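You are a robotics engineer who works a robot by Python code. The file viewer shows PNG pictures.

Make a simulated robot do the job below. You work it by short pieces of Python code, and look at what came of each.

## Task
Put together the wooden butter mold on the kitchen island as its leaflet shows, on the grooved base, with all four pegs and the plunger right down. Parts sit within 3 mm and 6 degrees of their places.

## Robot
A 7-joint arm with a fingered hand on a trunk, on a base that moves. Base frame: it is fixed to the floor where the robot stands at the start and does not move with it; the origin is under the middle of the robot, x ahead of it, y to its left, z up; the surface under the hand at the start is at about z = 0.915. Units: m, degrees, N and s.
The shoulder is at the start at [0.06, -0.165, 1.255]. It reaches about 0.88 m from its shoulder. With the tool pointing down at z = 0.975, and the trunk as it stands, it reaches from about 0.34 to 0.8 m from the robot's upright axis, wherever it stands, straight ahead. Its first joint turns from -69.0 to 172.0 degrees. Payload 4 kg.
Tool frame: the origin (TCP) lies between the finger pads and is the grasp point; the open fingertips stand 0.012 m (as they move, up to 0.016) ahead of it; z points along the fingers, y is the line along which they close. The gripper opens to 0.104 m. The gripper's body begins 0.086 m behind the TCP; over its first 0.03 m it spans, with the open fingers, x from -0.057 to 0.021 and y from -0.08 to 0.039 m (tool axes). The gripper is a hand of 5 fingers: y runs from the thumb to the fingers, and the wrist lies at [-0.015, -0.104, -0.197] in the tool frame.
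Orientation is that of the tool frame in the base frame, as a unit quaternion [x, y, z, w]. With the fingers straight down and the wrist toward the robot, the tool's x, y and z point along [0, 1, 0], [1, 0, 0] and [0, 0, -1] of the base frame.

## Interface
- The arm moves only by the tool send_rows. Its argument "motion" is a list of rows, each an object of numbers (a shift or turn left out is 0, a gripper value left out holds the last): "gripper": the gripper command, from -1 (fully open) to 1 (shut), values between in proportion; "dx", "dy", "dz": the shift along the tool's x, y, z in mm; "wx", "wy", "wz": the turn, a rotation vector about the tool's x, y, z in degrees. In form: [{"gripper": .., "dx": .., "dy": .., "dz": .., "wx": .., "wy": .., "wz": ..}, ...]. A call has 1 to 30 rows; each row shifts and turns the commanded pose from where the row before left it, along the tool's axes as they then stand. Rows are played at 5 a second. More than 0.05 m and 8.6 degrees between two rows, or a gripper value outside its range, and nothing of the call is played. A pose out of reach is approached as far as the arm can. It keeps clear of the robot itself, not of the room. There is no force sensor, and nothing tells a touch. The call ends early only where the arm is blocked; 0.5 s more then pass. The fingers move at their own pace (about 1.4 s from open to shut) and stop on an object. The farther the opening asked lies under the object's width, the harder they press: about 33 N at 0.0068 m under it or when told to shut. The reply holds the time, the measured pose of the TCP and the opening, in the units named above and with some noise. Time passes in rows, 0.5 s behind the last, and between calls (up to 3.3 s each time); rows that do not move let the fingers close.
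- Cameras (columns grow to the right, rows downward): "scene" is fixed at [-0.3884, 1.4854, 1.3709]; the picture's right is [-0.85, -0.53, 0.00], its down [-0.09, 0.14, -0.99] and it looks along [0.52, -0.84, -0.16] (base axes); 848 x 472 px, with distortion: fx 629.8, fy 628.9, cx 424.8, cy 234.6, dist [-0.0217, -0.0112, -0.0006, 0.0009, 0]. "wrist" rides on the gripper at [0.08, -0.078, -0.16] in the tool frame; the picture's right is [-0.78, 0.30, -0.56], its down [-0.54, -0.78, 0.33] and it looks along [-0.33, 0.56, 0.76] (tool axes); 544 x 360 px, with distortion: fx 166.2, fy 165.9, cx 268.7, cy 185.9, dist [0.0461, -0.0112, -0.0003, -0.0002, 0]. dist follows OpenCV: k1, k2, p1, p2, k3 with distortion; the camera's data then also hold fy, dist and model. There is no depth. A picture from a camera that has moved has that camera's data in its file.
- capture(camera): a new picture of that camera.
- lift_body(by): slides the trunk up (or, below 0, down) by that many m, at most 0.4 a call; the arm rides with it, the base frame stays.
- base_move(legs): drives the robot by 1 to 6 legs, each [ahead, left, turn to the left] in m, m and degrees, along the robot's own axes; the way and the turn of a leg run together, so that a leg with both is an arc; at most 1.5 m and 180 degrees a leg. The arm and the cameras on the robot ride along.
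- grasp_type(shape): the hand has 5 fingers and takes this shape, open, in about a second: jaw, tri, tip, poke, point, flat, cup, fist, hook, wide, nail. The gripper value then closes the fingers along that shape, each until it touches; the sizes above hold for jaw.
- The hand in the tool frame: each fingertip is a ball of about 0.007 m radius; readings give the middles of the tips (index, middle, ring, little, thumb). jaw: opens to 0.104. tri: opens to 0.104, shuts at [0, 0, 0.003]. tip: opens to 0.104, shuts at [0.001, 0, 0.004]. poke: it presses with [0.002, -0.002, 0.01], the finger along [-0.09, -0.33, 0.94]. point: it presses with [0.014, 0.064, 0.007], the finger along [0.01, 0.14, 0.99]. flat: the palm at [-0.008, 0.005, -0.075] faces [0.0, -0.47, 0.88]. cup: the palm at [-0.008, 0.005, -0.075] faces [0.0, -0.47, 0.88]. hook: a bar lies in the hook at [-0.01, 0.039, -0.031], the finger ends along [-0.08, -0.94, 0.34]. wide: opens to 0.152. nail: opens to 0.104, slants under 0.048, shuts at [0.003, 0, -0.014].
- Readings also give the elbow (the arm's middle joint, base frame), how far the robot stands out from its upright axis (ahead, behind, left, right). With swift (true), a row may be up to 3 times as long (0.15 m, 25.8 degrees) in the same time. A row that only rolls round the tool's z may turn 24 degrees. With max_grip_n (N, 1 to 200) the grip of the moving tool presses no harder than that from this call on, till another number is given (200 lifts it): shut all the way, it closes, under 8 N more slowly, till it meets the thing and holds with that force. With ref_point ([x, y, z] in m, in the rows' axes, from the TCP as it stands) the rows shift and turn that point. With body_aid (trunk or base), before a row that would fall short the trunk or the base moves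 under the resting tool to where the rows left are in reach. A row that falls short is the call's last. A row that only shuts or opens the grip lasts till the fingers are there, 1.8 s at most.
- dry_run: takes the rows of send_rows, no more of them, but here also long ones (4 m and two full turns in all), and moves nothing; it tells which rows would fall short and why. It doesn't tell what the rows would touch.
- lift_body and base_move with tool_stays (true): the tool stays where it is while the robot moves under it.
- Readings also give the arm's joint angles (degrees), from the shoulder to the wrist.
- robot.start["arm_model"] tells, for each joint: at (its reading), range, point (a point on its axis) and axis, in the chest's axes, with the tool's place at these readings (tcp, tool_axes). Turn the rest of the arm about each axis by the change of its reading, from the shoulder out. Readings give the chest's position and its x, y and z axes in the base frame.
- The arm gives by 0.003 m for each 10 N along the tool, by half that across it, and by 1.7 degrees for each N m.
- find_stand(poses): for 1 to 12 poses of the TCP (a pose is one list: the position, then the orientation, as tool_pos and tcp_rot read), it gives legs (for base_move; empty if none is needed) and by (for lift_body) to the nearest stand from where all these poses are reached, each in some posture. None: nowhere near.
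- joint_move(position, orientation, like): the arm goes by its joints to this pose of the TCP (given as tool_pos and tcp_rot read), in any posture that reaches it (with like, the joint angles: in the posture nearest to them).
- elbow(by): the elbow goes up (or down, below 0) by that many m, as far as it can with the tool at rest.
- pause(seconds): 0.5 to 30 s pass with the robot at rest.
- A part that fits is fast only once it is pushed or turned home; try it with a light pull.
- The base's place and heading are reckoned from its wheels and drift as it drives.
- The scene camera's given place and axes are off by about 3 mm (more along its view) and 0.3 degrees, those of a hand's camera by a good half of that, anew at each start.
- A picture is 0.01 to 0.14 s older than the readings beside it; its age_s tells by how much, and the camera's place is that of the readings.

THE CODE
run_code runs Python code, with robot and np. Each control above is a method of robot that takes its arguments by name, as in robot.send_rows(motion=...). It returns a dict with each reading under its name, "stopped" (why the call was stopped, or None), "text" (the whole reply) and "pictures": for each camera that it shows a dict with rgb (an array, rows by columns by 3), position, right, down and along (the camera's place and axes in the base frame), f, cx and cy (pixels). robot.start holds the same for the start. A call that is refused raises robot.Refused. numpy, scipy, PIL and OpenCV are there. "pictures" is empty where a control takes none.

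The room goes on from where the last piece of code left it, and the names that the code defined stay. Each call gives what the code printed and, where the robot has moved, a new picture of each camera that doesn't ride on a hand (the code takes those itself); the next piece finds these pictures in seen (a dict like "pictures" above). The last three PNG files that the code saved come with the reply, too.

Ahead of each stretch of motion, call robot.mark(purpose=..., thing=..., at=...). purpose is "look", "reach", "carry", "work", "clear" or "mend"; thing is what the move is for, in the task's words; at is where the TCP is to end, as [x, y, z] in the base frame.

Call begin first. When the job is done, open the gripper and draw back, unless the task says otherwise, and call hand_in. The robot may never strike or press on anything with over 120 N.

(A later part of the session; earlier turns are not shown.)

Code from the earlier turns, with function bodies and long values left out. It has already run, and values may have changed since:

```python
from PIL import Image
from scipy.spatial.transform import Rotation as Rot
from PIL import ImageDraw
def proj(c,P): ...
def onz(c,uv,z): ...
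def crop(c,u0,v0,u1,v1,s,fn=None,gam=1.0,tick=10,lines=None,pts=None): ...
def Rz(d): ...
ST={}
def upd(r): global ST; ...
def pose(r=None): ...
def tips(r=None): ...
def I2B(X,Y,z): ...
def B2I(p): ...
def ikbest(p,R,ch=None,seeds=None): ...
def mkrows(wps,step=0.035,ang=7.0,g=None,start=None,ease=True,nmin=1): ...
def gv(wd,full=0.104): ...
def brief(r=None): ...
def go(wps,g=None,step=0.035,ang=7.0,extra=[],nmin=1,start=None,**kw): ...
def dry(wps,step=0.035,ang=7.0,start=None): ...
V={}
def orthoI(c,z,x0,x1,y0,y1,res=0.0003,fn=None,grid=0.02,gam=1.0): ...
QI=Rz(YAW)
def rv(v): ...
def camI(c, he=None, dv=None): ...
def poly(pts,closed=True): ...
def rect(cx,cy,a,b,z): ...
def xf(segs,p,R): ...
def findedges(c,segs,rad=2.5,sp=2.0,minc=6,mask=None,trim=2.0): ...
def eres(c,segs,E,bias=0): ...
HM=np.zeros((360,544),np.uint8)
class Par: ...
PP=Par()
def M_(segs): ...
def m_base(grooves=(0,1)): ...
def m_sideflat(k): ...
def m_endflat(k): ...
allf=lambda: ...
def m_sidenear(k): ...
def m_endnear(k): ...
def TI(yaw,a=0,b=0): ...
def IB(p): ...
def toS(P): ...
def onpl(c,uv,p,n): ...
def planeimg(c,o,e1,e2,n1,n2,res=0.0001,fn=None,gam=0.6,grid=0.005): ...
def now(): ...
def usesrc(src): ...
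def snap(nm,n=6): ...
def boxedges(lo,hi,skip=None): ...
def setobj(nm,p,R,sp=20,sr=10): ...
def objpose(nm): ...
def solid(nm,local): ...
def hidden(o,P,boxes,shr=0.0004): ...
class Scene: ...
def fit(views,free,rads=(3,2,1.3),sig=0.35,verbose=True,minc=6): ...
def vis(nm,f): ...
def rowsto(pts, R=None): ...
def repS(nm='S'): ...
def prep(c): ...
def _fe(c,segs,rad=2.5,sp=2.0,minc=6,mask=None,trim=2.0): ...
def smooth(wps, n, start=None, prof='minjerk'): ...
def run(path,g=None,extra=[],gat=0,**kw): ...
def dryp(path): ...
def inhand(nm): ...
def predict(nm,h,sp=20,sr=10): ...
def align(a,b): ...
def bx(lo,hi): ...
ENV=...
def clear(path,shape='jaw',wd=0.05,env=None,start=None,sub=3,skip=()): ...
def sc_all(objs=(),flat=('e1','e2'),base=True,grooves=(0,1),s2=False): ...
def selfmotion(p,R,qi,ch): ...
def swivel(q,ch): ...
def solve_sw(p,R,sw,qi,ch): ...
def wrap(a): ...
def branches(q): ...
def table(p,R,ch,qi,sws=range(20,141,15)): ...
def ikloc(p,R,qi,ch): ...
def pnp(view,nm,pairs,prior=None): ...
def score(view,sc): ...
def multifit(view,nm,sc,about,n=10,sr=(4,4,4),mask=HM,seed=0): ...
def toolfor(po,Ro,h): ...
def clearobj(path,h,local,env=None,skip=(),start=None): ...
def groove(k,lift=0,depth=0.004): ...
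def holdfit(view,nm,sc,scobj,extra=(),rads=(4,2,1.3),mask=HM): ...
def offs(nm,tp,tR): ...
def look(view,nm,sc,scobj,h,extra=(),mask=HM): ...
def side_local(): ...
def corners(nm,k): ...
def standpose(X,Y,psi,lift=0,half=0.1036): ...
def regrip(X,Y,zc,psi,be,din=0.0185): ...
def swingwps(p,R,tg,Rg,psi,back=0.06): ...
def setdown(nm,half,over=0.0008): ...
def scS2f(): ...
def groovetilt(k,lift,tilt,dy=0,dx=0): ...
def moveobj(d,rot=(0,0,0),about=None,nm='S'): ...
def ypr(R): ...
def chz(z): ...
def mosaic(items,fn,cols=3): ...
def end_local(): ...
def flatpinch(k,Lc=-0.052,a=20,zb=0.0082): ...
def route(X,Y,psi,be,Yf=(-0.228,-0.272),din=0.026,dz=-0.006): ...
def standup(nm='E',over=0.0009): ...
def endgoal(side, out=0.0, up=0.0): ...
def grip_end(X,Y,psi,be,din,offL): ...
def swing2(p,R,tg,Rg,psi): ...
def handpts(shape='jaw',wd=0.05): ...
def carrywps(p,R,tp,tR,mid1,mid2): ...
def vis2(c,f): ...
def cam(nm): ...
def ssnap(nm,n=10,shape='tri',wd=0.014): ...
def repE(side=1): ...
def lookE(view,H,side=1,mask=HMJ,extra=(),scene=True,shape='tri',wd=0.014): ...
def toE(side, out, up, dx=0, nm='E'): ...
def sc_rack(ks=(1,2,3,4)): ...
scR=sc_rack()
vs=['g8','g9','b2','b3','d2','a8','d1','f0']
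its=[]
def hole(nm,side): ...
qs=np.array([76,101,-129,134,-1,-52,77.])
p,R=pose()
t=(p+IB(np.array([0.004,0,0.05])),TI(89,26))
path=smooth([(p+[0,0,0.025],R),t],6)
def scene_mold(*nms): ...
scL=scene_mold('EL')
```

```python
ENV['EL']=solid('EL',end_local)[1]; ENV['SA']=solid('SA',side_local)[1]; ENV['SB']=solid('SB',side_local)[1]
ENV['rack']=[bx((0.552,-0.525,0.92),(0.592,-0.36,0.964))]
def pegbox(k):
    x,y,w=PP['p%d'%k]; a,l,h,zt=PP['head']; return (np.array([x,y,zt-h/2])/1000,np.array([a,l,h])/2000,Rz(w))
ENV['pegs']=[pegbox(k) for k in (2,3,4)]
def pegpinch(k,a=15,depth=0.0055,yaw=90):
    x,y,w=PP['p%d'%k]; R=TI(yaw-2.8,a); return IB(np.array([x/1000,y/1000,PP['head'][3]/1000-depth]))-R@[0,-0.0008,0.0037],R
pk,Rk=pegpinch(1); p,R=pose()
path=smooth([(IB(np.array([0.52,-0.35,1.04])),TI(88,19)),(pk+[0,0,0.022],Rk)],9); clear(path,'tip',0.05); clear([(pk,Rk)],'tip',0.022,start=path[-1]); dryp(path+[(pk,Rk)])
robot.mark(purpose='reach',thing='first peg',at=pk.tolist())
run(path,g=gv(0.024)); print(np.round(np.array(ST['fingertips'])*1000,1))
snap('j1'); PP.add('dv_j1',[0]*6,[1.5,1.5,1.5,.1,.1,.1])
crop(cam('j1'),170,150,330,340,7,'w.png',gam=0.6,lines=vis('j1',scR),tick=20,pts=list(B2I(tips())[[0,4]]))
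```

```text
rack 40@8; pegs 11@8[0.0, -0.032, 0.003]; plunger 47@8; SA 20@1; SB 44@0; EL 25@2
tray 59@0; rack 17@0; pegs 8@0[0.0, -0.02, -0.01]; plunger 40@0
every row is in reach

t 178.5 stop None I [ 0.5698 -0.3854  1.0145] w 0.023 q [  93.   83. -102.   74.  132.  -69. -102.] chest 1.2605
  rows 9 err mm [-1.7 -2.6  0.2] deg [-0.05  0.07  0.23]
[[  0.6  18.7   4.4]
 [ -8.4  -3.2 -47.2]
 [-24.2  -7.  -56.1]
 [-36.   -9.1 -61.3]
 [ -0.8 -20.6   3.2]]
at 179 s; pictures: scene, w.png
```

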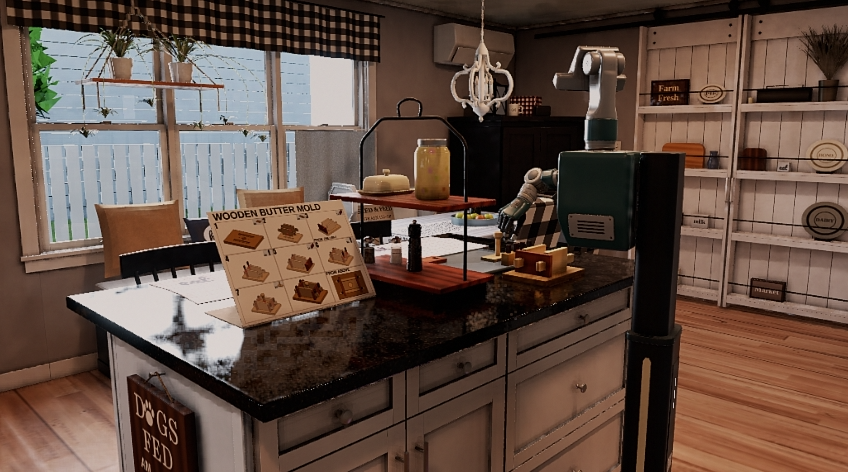

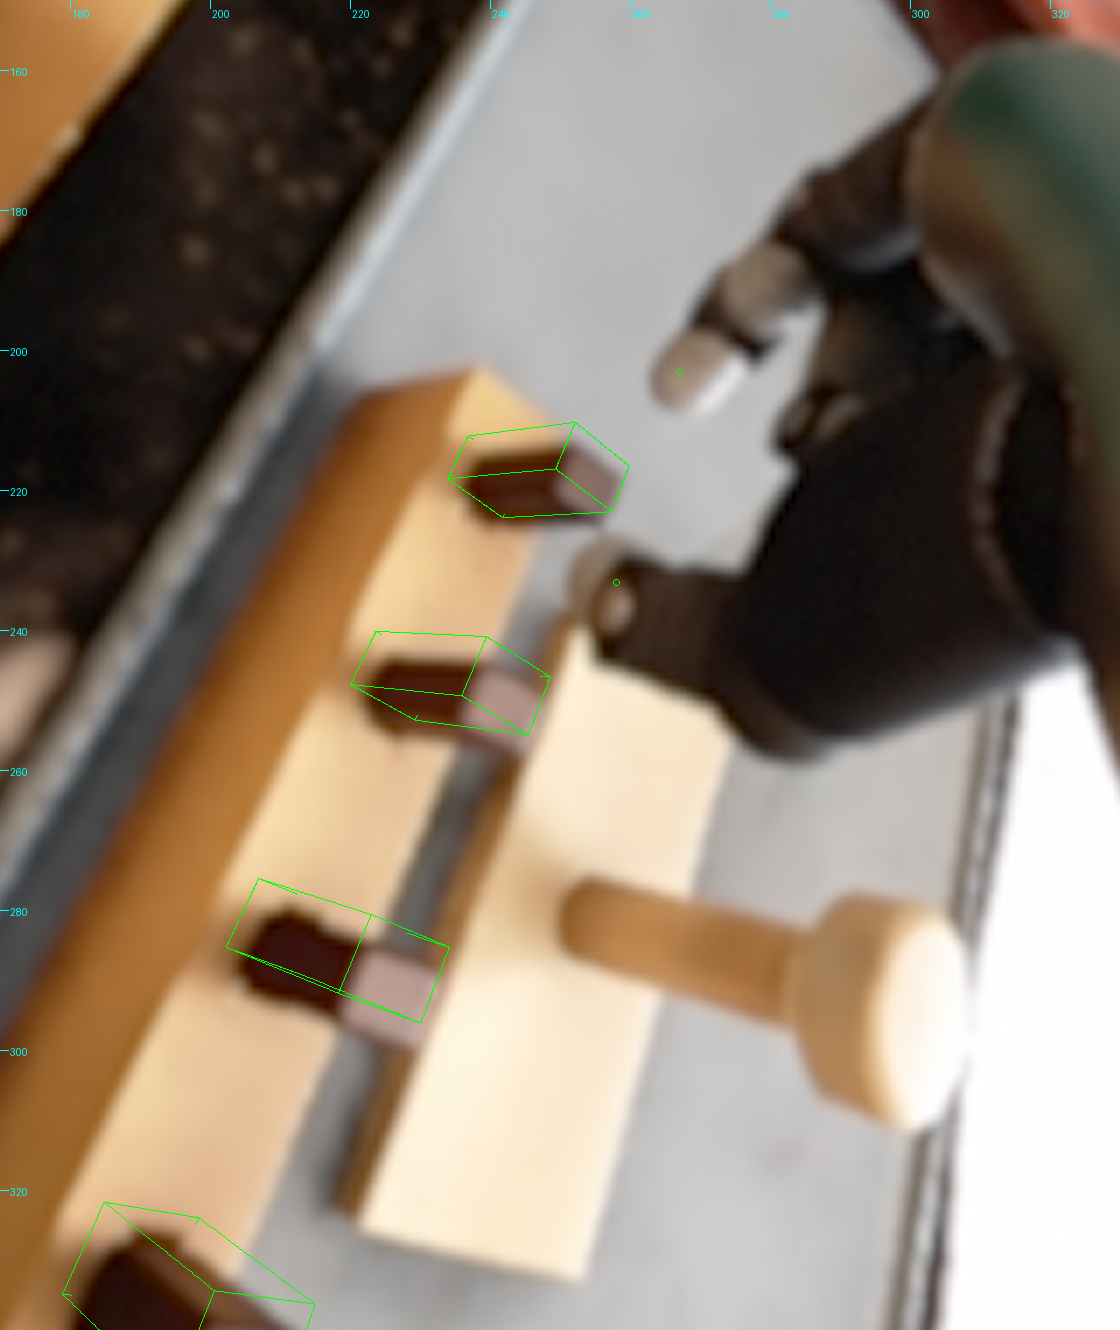

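```python
def maskpoly(pts,base=None):
    m=Image.new('L',(544,360),0); ImageDraw.Draw(m).polygon(pts,fill=1); return np.array(m)>0
BODY=[(300,172),(304,155),(332,152),(420,218),(544,240),(544,360),(365,360),(360,315),(335,290),(322,250)]
HMP=maskpoly(BODY)|maskpoly([(305,160),(283,172),(270,190),(261,203),(265,211),(277,210),(280,222),(274,230),(258,225),(250,228),(250,240),(256,247),(272,254),(283,261),(325,250)])
for k in range(1,5): PP.v['p%d'%k][1]-=2.5; PP.add('p%d'%k,PP['p%d'%k],[3,3,2])
PP.add('head',PP['head'],[1,1,2,2]); PP.add('dv_j1',[0]*6,[.4,.4,.4,.1,.1,.1])
vs=['g8','g9','b2','b3','d2','a8']
for k in vs: PP.add('dv_'+k,[0]*6,[1.2,1.2,1.2,.2,.2,.2])
fit({**{k:(scR,HM) for k in vs},'j1':(scR,HMP)},['head','p1','p2','p3','p4','dv_j1']+['dv_'+k for k in vs],rads=(3,2,1.5,1.2),verbose=2)
crop(cam('j1'),170,190,290,340,8,'w.png',gam=0.8,lines=vis('j1',scR),tick=20,pts=list(B2I(tips())[[0,4]]))
```

```text
g8 102 med|e| 0.12
g9 160 med|e| 0.15
b2 73 med|e| 0.2
b3 94 med|e| 0.13
d2 103 med|e| 0.18
a8 64 med|e| 0.11
j1 101 med|e| 0.23
head [15.25, 9.59, 31.3, 993.56] +- [0.09, 0.1, 0.18, 0.58]
p1 [574.04, -385.62, -3.09] +- [0.46, 0.34, 0.95]
p2 [572.31, -425.61, -3.54] +- [0.46, 0.35, 0.79]
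p3 [570.49, -465.82, -2.51] +- [0.47, 0.42, 0.99]
p4 [568.4, -505.78, -0.08] +- [0.49, 0.48, 0.74]
dv_j1 [-0.37, 0.35, -0.55, 0.04, -0.0, -0.05] +- [0.34, 0.37, 0.35, 0.1, 0.1, 0.09]
dv_g8 [-0.3, -0.98, 0.94, -0.13, 0.02, -0.02] +- [0.54, 0.68, 0.8, 0.14, 0.18, 0.13]
dv_g9 [0.95, -0.9, 0.24, -0.15, 0.06, 0.24] +- [0.53, 0.72, 0.73, 0.13, 0.16, 0.11]
dv_b2 [0.4, -0.38, 1.35, -0.14, -0.03, 0.01] +- [0.72, 0.67, 0.79, 0.16, 0.19, 0.15]
dv_b3 [0.65, -0.42, 1.12, -0.14, -0.02, 0.04] +- [0.62, 0.72, 0.82, 0.14, 0.19, 0.13]
dv_d2 [0.43, -0.2, 1.25, -0.15, -0.01, 0.08] +- [0.61, 0.7, 0.81, 0.14, 0.19, 0.13]
dv_a8 [0.11, 0.09, 0.29, -0.02, 0.01, 0.06] +- [0.71, 0.93, 0.87, 0.16, 0.18, 0.15]
at 179 s; pictures: w.png
```

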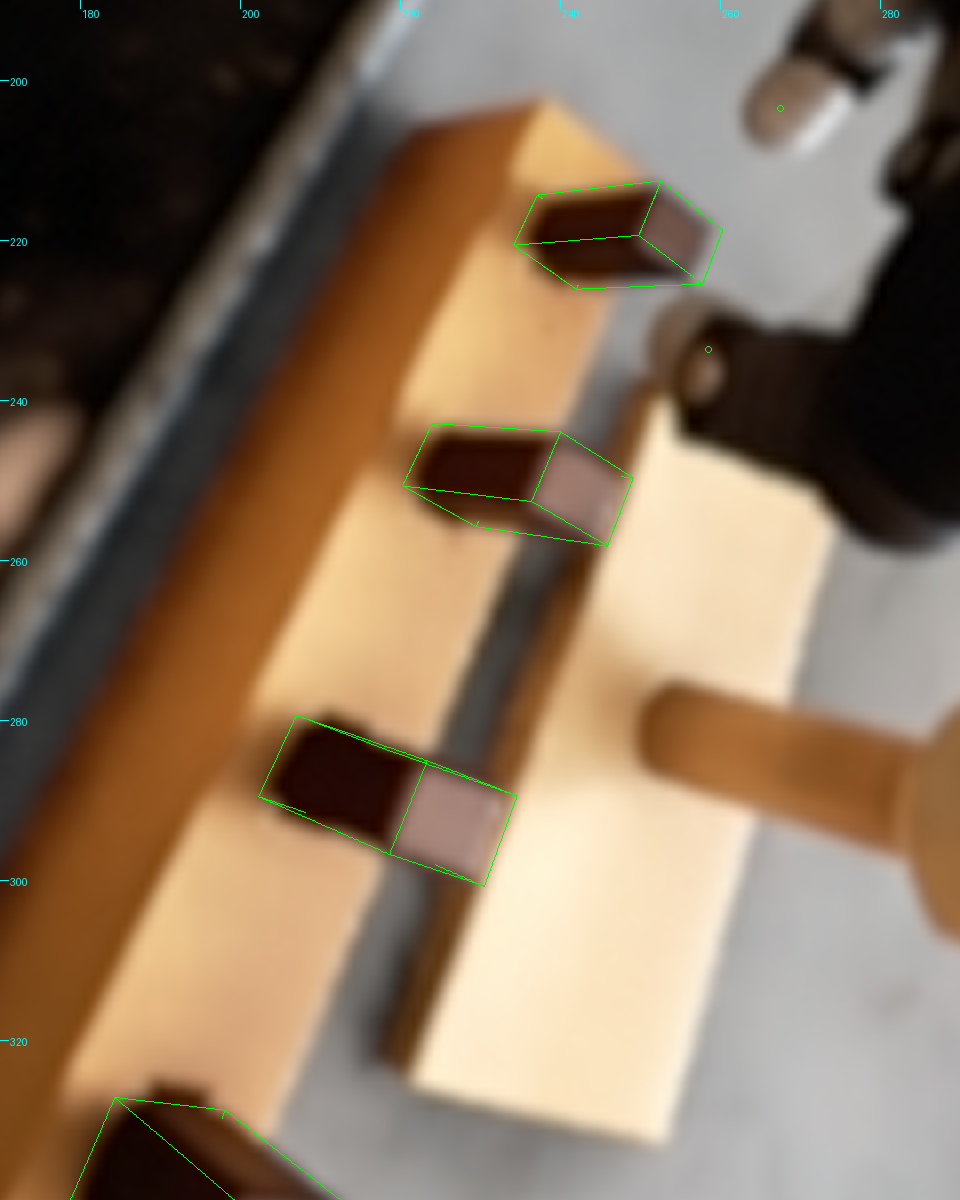

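```python
pk,Rk=pegpinch(1); pk=pk-PP['dv_j1'][:3]/1000
path=smooth([(pk,Rk)],4); run(path)
print(B2I(tips())[[0,4]].round(4))
snap('j2'); PP.add('dv_j2',[0]*6,[1,1,1,.1,.1,.1]); fit({'j2':(scR,HMP)},['dv_j2'],rads=(2,1.3),verbose=2)
b=B2I(tips()+PP['dv_j2'][:3]/1000)[[0,4]]*1000; print('tips rel. head top',(b-[*PP['p1'][:2],PP['head'][3]]).round(1))
crop(cam('j2'),200,170,310,290,9,'w.png',gam=0.7,lines=vis('j2',scR),tick=20,pts=list(B2I(tips())[[0,4]]))
```

```text
t 179.6 stop None I [ 0.5729 -0.3839  0.9927] w 0.023 q [  90.   82. -102.   73.  133.  -66. -104.] chest 1.2605
  rows 4 err mm [-0.7  1.2  0.5] deg [-0.03  0.42 -0.11]
[[ 0.5743 -0.3652  0.9883]
 [ 0.5734 -0.4045  0.9898]]
j2 86 med|e| 0.25
dv_j2 [0.19, 0.39, -0.43, 0.0, -0.01, -0.01] +- [0.22, 0.1, 0.31, 0.09, 0.1, 0.09]
tips rel. head top [[  0.4  20.8  -5.7]
 [ -0.5 -18.5  -4.2]]
at 180 s; pictures: scene, w.png
```

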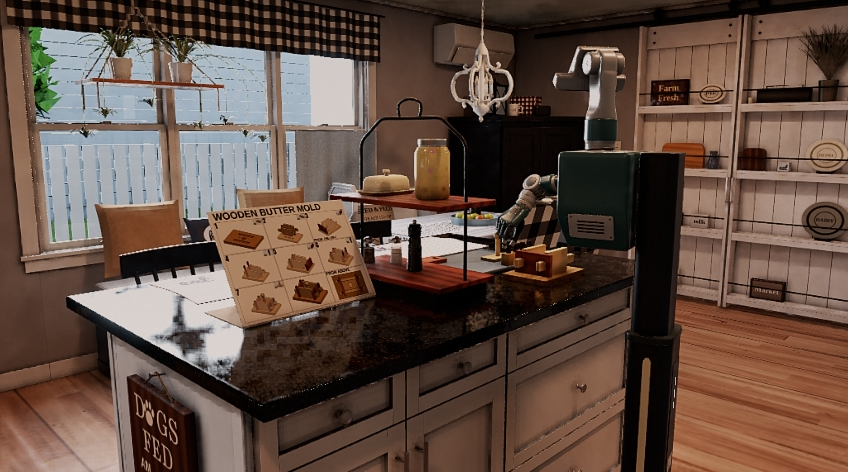

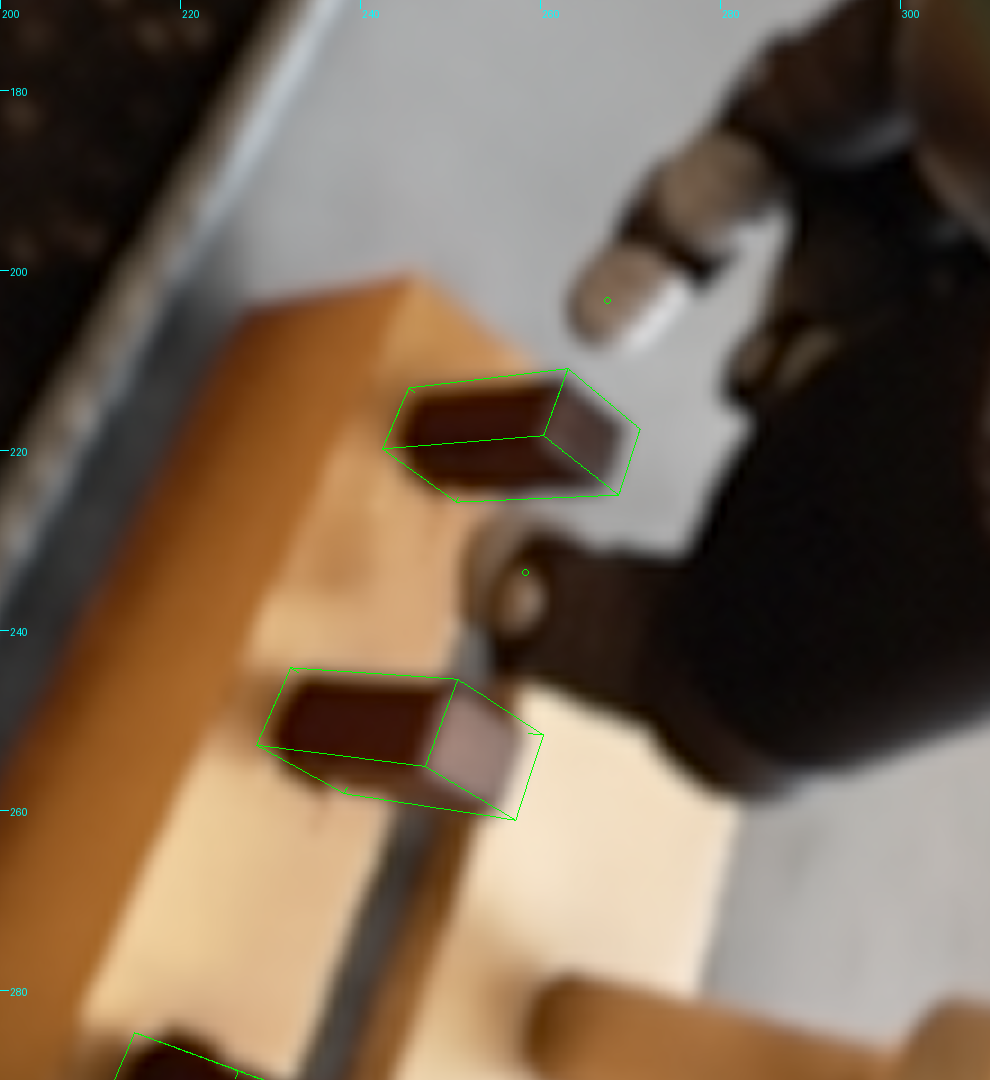

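```python
p,R=pose(); rows=rowsto([(p+IB(np.array([0,-0.0005,-0.0012])),R)])+[{'gripper':1.0},{},{}]
upd(robot.send_rows(motion=rows,max_grip_n=8)); brief(); print(np.round(np.array(ST['fingertips'])*1000,1)[[0,4]])
snap('j3'); PP.add('dv_j3',[0]*6,[1,1,1,.1,.1,.1])
crop(cam('j3'),200,170,310,290,9,'w.png',gam=0.6,lines=vis('j3',scR),tick=20,pts=list(B2I(tips())[[0,4]]))
```

```text
t 181.7 stop None I [ 0.5746 -0.3844  0.9892] w 0.0083 q [  89.   81. -102.   72.  134.  -66. -104.] chest 1.2605
[[  1.    9.1   3.9]
 [ -0.2 -11.7   1.9]]
at 182 s; pictures: scene, w.png
```

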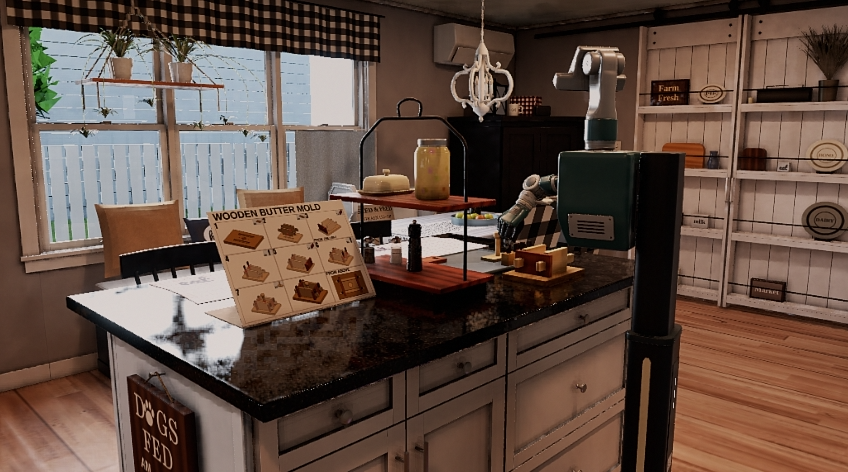

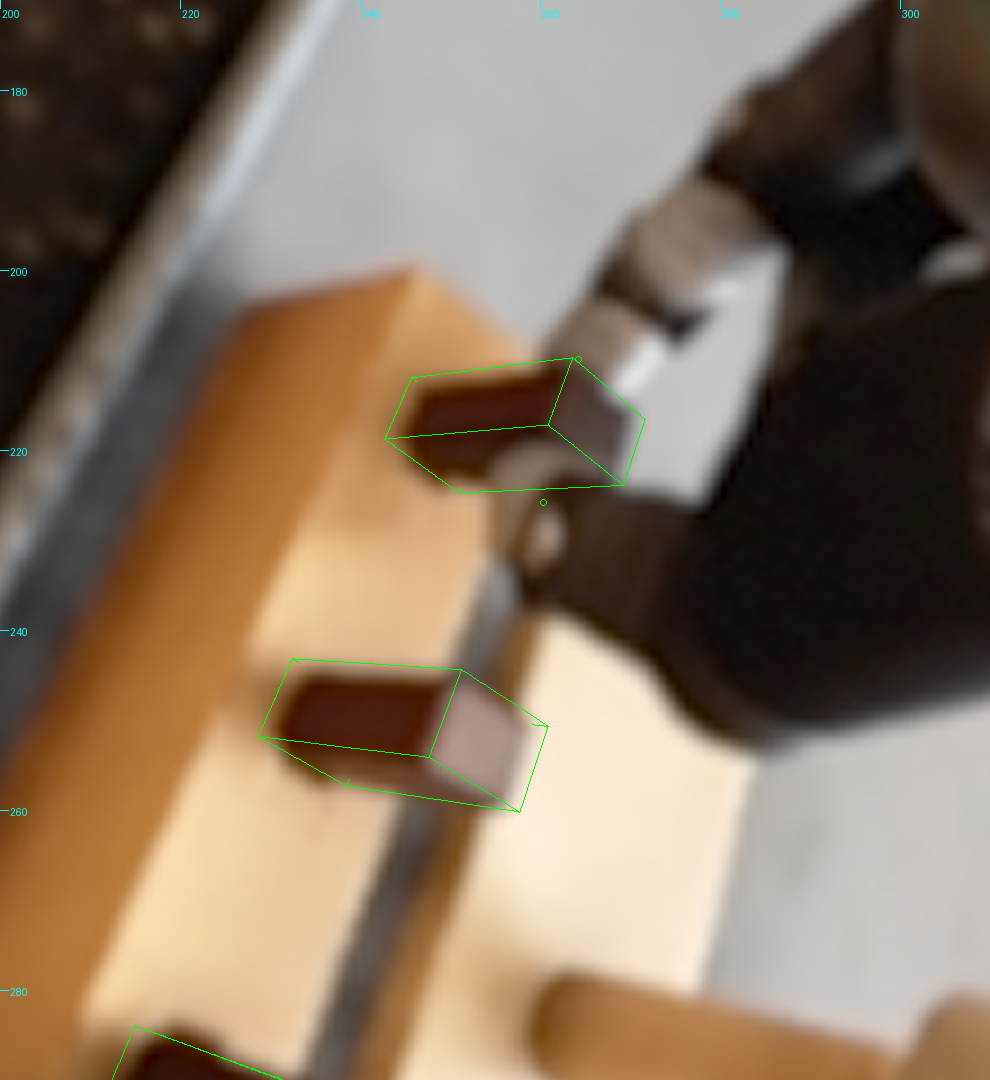

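```python
p,R=pose(); hA=hole('SA',1)
robot.mark(purpose='carry',thing='first peg',at=IB(hA+[0,0,0.027]).tolist())
run(smooth([(p+[0,0,0.075],R)],8)); print(np.round(np.array(ST['fingertips'])*1000,1)[[0,4]])
snap('j4'); PP.add('dv_j4',[0]*6,[1,1,1,.1,.1,.1]); ssnap('sj4',shape='tip',wd=0.01)
crop(cam('j4'),200,180,300,260,12,'w.png',gam=0.8,tick=10)
crop(cam('sj4'),485,205,545,270,18,'s.png',gam=0.6)
```

```text
t 183.6 stop None I [ 0.5746 -0.3839  1.0647] w 0.0083 q [ 96.  83. -96.  74. 128. -75. -95.] chest 1.2605
  rows 8 err mm [0.  0.4 0.5] deg [ 0.15 -0.1  -0.21]
[[  1.    9.1   3.9]
 [ -0.2 -11.7   1.9]]
at 184 s; pictures: scene, w.png, s.png
```

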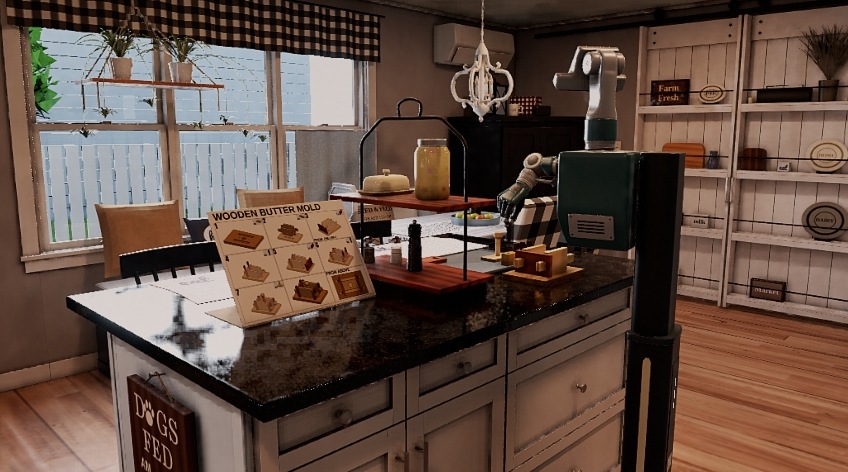

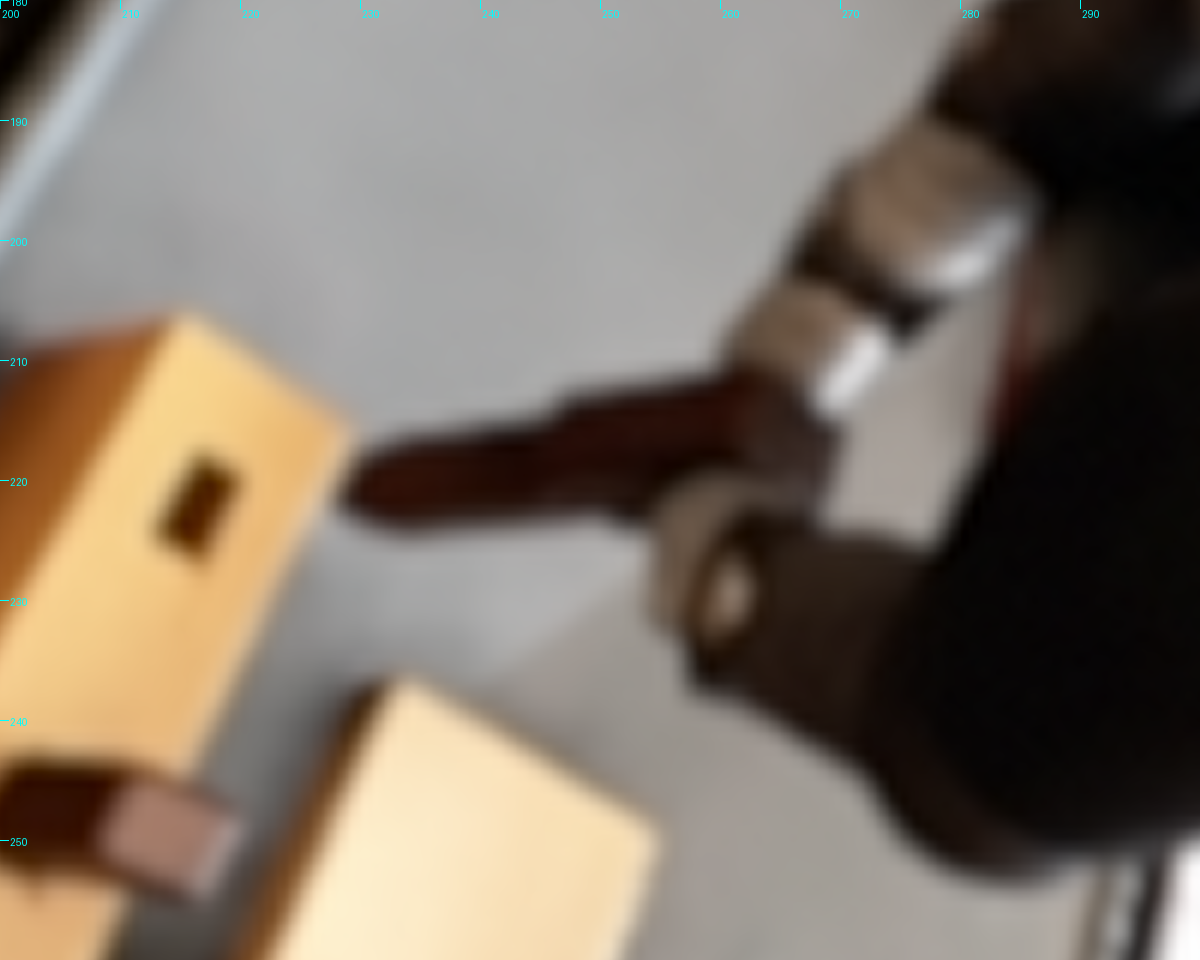

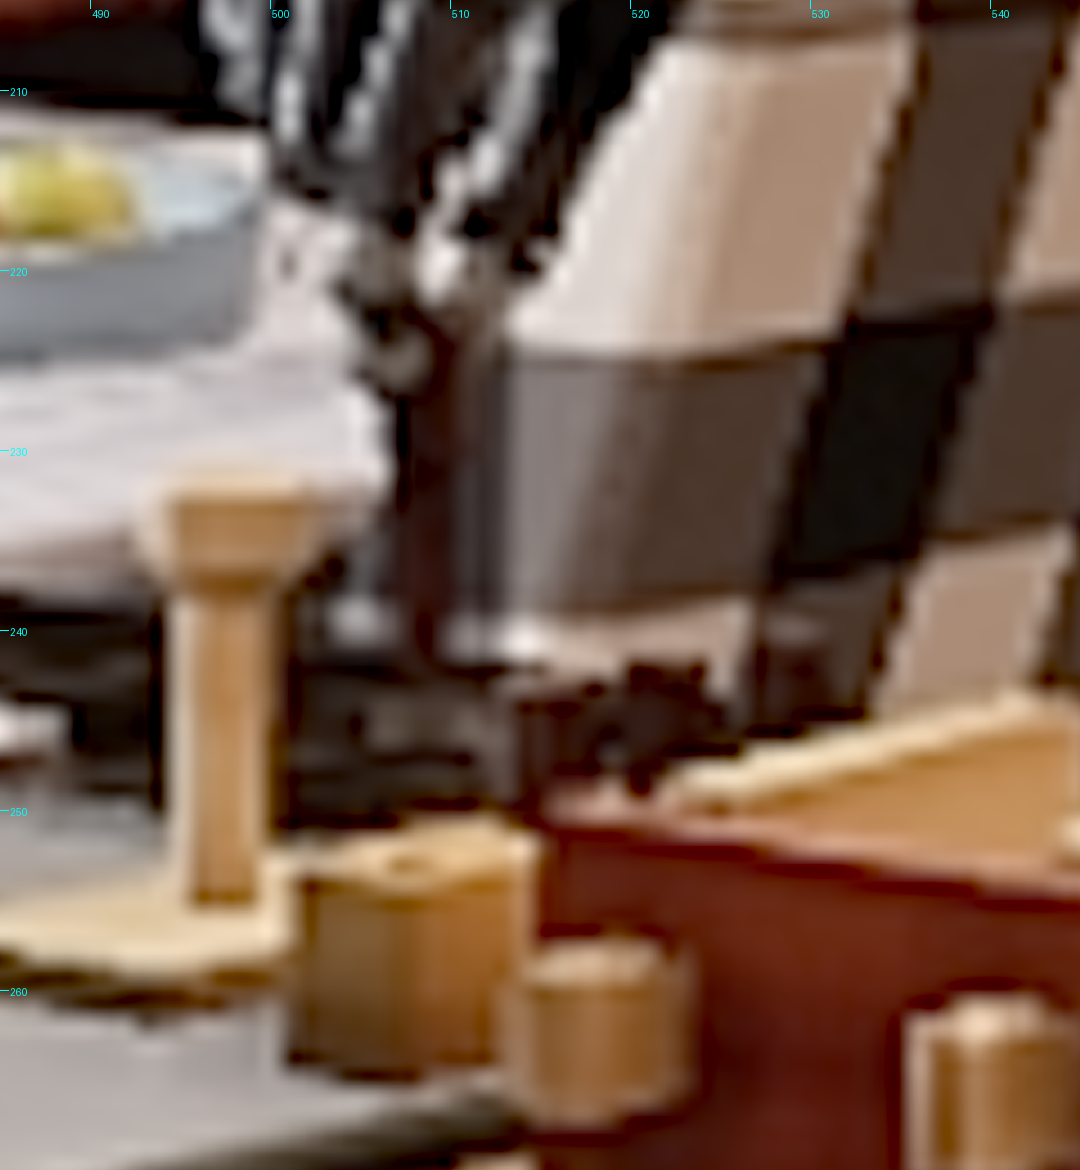

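```python
PP.add('shank',[6.3,9.6,32,7,3,5],[1,0.5,5,3,2,2])  # across, along, straight length, taper length, tip across, tip along
def peg_local():
    a,l,h,_=PP['head']; sa,sl,ls,lt,ta,tl=PP['shank']
    e=boxedges((-a/2,-l/2,0),(a/2,l/2,h))
    for u in (1,-1):
        for v in (1,-1):
            e.append((np.array([u*sa/2,v*sl/2,0]),np.array([u*sa/2,v*sl/2,-ls]))); e.append((np.array([u*sa/2,v*sl/2,-ls]),np.array([u*ta/2,v*tl/2,-ls-lt])))
    e+=poly([(u*ta/2,v*tl/2,-ls-lt) for u,v in ((1,1),(1,-1),(-1,-1),(-1,1))])
    b=[(np.array([0,0,h/2]),np.array([a,l,h])/2),(np.array([0,0,-ls/2]),np.array([sa,sl,ls])/2),(np.array([0,0,-ls-lt/2]),np.array([ta,tl,lt])/2),(np.array([0,0,-ls-lt/4]),np.array([(ta+sa)/2,(tl+sl)/2,lt/2])/2)]
    return e,b
p3_,R3_=pose(V['j3']['st']); x,y,w=PP['p1']
HP=(R3_.T@(IB(np.array([x,y+0.7,PP['head'][3]-PP['head'][2]])/1000)-p3_),R3_.T@QI@Rz(w))
predict('P',HP,1.2,2.5); scP=Scene(lambda: solid('P',peg_local))
HMG=maskpoly(BODY)|maskpoly([(305,160),(283,172),(268,192),(259,208),(263,210),(268,215),(276,212),(280,222),(270,222),(262,218),(255,219),(252,226),(254,236),(270,246),(283,256),(325,250)])
print(PP['P'].round(1))
fit({'j4':(scP,HMG)},['P','shank'],rads=(3,2,1.3),verbose=2); repS('P')
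crop(cam('j4'),215,195,285,240,18,'w.png',gam=1.4,tick=10,lines=vis('j4',scP))
crop(cam('sj4'),485,205,545,270,18,'s.png',gam=0.6,lines=vis('sj4',scP))
```

```text
[ 574.1 -384.4 1037.8    0.     0.     0. ]
j4 22 med|e| 0.15
P [573.58, -385.48, 1036.98, -0.78, -0.86, -0.13] +- [0.84, 0.54, 0.99, 1.13, 1.51, 2.37]
shank [7.32, 9.97, 32.0, 7.0, 3.0, 5.0] +- [0.75, 0.44, 5.0, 3.0, 2.0, 2.0]
pos [ 0.5736 -0.3855  1.037 ] 
U [ 0.9981 -0.0597  0.0175] L [ 0.0599  0.9982 -0.01  ] N [-0.0169  0.011   0.9998]
tips in board [[1.3, 10.5, 23.8], [-4.3, -2.6, 85.7], [9.8, -3.2, 98.3], [20.4, -5.6, 104.5], [2.1, -10.4, 25.8]]
at 184 s; pictures: w.png, s.png
```

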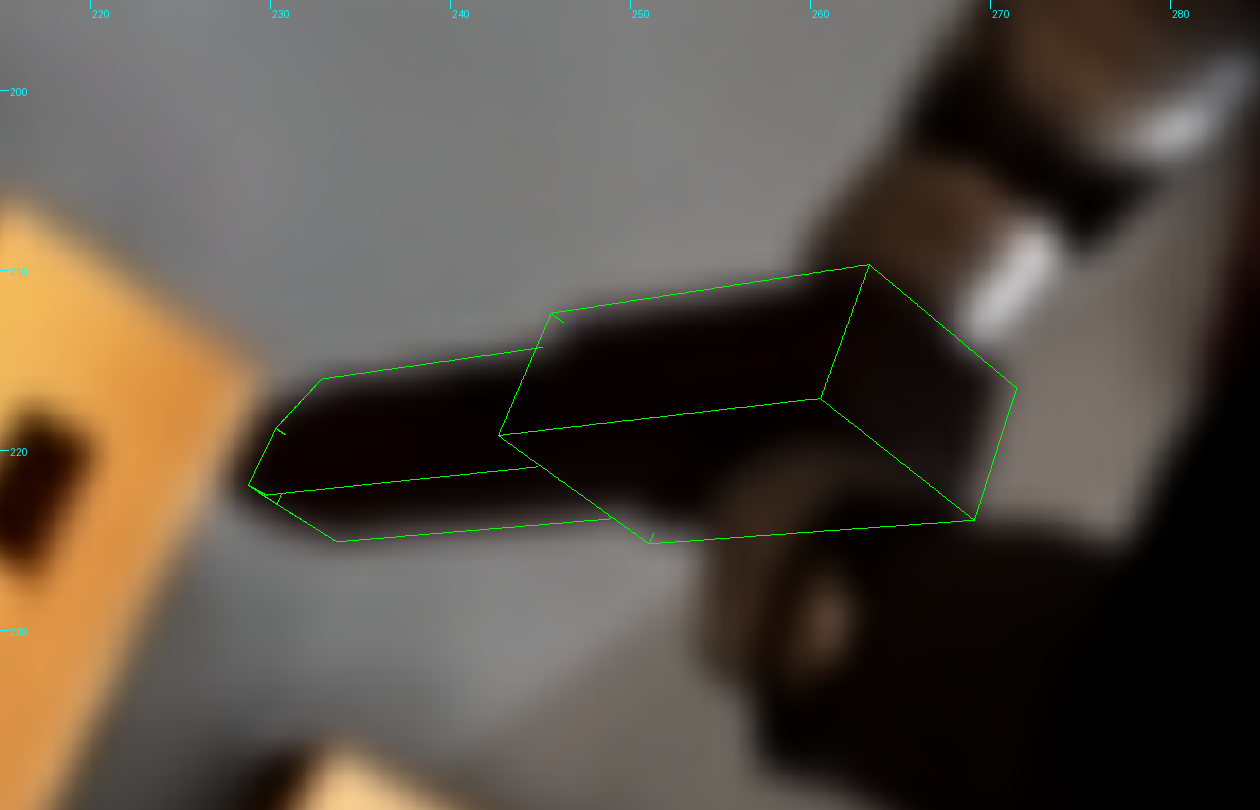

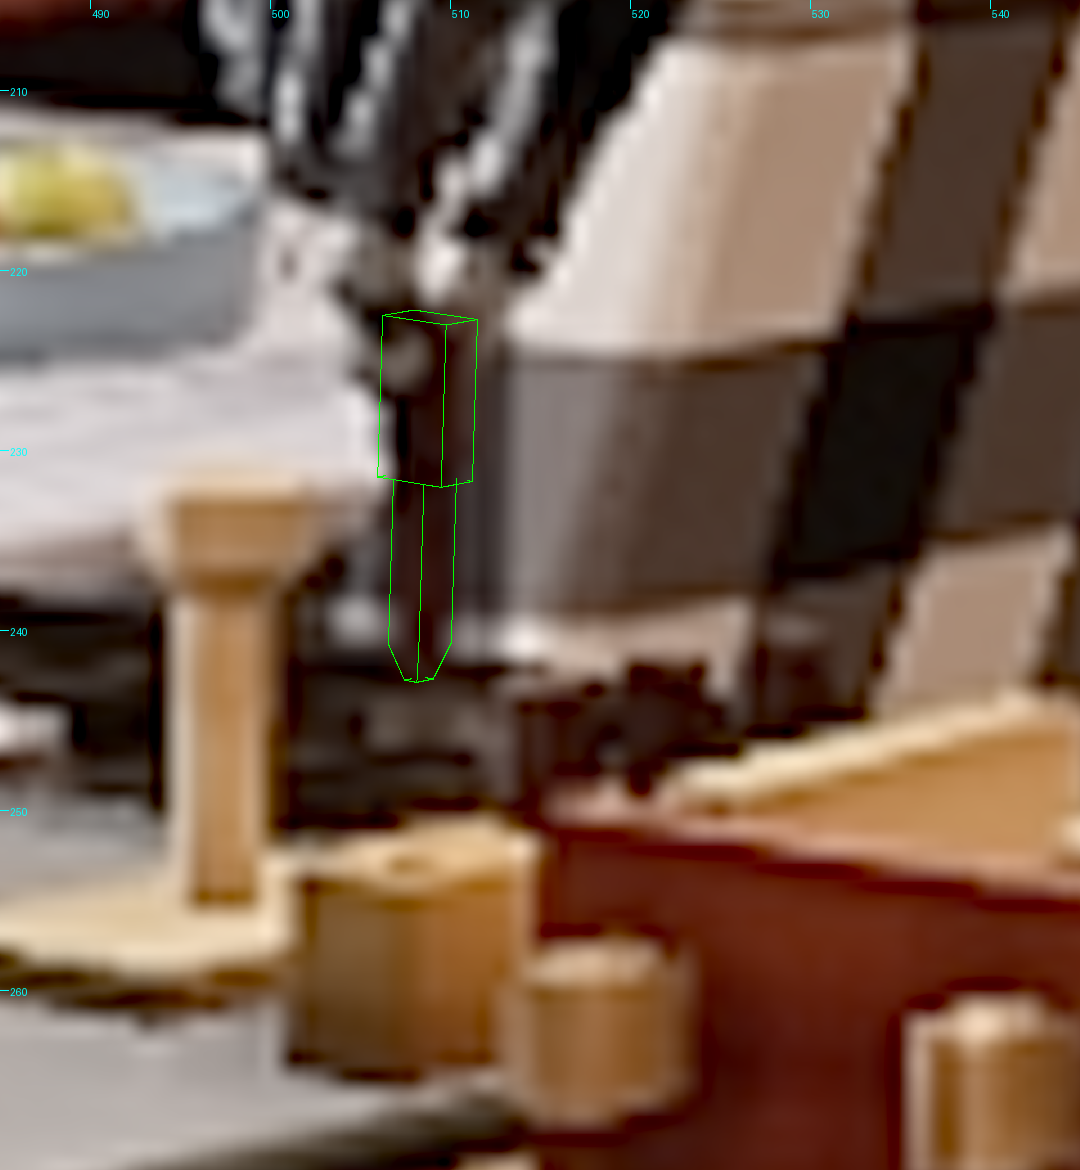

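```python
PP.add('rh',[574,-385.6,12,8.5],[2,2,1,1])
def m_rh():
    x,y,l,a=PP['rh']; z=PP['head'][3]-PP['head'][2]
    return [(u/1000,v/1000) for u,v in poly([np.array([x,y,z])+Rz(-2.8)@[i*a/2,j*l/2,0] for i,j in ((1,1),(1,-1),(-1,-1),(-1,1))])]
scR2=sc_rack((2,3,4)); PP.add('dv_j4',[0]*6,[1,1,1,.1,.1,.1])
fit({'j4':(scR2,HMG)},['dv_j4'],rads=(2,1.3),verbose=2)
c=cam('j4'); zr=(PP['head'][3]-PP['head'][2])/1000
# centroid of the dark slot in linear light
lin=(c['rgb']/255.)**2.2; g=lin[214:231,210:224].mean(-1); wgt=np.clip(np.percentile(g,70)-g,0,None); wgt[wgt<0.25*wgt.max()]=0
vv,uu=np.mgrid[214:231,210:224]; uv=np.array([(uu*wgt).sum(),(vv*wgt).sum()])/wgt.sum(); print(uv,onz(c,uv,zr))
PP.add('shank',[7,9.8,35,5,4,6],[1,.5,3,2,1,1])
predict('P',HP,1.0,1.5); fit({'j4':(scP,HMG)},['P'],rads=(2,1.3),verbose=2); po,Ro=objpose('P'); print('tip',po+Ro@[0,0,-0.04],'hand moved',B2I(pose()[0]-p3_))
HP=inhand('P')
def peggoal(nm,side,up):
    return hole(nm,side)+[0,0,up],Rz(-0.2)
tp,tR=toolfor(*peggoal('SA',1,0.047),HP); p,R=pose(); print(B2I(tp),ypr(tR))
path=smooth([(IB(np.array([0.50,-0.285,1.078])),TI(89,15)),(IB(np.array([0.456,-0.256,1.068])),tR),(tp,tR)],11)
clear(path,'tip',0.01); clearobj(path,HP,peg_local); dryp(path)
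```

```text
j4 57 med|e| 0.22
dv_j4 [0.11, 0.54, -0.21, 0.01, -0.01, -0.02] +- [0.35, 0.25, 0.62, 0.1, 0.1, 0.09]
[216.65702762 222.46453405] [ 0.57441877 -0.38598431  0.96226634]
j4 24 med|e| 0.26
P [573.38, -385.06, 1037.08, -0.74, -0.77, -0.11] +- [0.69, 0.45, 0.82, 0.85, 1.07, 1.46]
tip [ 0.57398891 -0.38547752  0.997083  ] hand moved [0.00002687 0.00041143 0.0755    ]
[ 0.44391642 -0.25801824  1.05534152] [90.1 13.9  0.7]
SA 39@10; EL 43@10
obj: rack 34@0; pegs 33@0; SA 7@10; EL 2@10
every row is in reach
at 184 s; pictures: scene
```

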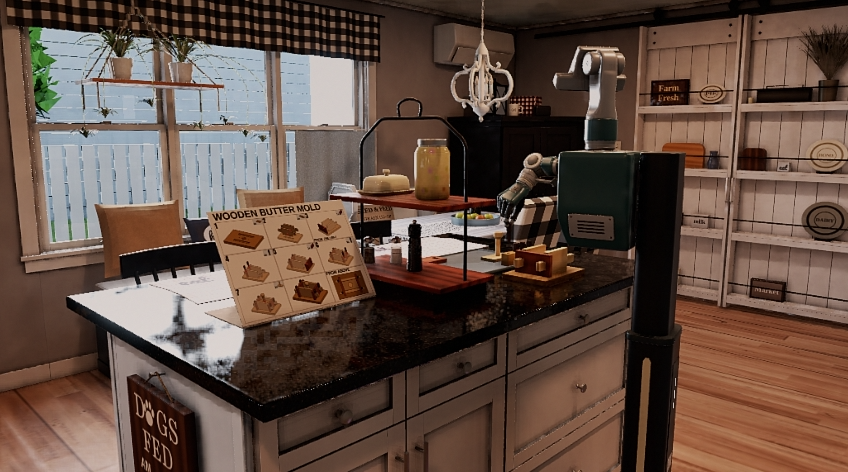

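```python
tp,tR=toolfor(*peggoal('SA',1,0.048),HP); tp=tp+IB(np.array([0,0.002,0]))
path=smooth([(IB(np.array([0.505,-0.285,1.08])),TI(89,14.5)),(IB(np.array([0.456,-0.251,1.072])),tR),(tp,tR)],11)
clearobj(path,HP,peg_local); run(path)
def scene_of(items,base=True): return sc_all(objs=items,flat=(),grooves=(),base=base)
MOLD=[('SA',side_local),('SB',side_local),('EL',end_local)]
def lookP(view,nm,side,HP,mask=None,extra=(),scene=True,sp=1.0,sr=1.5):
    mask=HMG if mask is None else mask
    sc=scene_of(MOLD+[('P',peg_local)]); snap(view); vs={view:(sc,mask)}
    if scene: vs['s'+view]=(sc,ssnap('s'+view,shape='tip',wd=0.01))
    PP.add('dv_'+view,[0]*6,[1.5,1.5,1.5,.25,.25,.25]); PP.add('sc',PP['sc'],[.2,.2,.2,.005,.005,.005])
    predict('P',HP,sp,sr)
    fit({view:(sc,mask)},['dv_'+view],rads=(3,2,1.3),verbose=0)
    d=PP['dv_'+view]; p,R=pose(); D=rv(d[3:]); setobj('P',B2I(p+d[:3]/1000+D@R@HP[0]),QI.T@D@R@HP[1],sp,sr)
    po0,Ro0=objpose('P')
    fit(vs,['P','dv_'+view,*extra],rads=(1.5,1.1),verbose=2); po,Ro=objpose('P'); h=hole(nm,side)
    print('kinematic: tip-hole',((po0+Ro0@[0,0,-0.04]-h)*1000).round(2),'shoulder-hole',((po0-h)*1000).round(2))
    print('seen:      tip-hole',((po+Ro@[0,0,-0.04]-h)*1000).round(2),'shoulder-hole',((po-h)*1000).round(2),'rot',np.degrees(Rot.from_matrix(Ro).as_rotvec()).round(1))
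    crop(cam(view),190,170,300,260,12,'w.png',gam=0.7,tick=10,lines=vis(view,sc))
    if scene:
        u,v=proj(cam('s'+view),h); mosaic([crop(cam('s'+view),u-18,v-32,u+18,v+16,20,gam=0.5,lines=l) for l in (None,vis('s'+view,sc))],'s.png',2)
    return sc
sc_=lookP('j5','SA',1,HP)
```

```text
obj: rack 34@0; pegs 34@0; SA 8@10; EL 4@10
t 186.4 stop None I [ 0.4416 -0.2576  1.0565] w 0.0079 q [ 96.  99. -96. 117. 119. -63. -74.] chest 1.2553
  rows 11 err mm [-2.3 -1.6  0.2] deg [-0.24 -0.02  0.11]
j5 312 med|e| 0.14
sj5 113 med|e| 0.11
P [441.78, -259.02, 1029.63, -0.36, -0.23, -0.06] +- [0.58, 0.46, 0.78, 0.97, 1.16, 1.46]
dv_j5 [1.53, 0.08, 0.87, -0.08, -0.2, -0.15] +- [0.14, 0.17, 0.22, 0.09, 0.07, 0.05]
kinematic: tip-hole [-0.61  0.52  8.97] shoulder-hole [-0.78  0.75 48.96]
seen:      tip-hole [-0.19 -0.55  8.91] shoulder-hole [-0.53 -0.08 48.9 ] rot [-0.7 -0.5 -0.3]
at 186 s; pictures: scene, w.png, s.png
```

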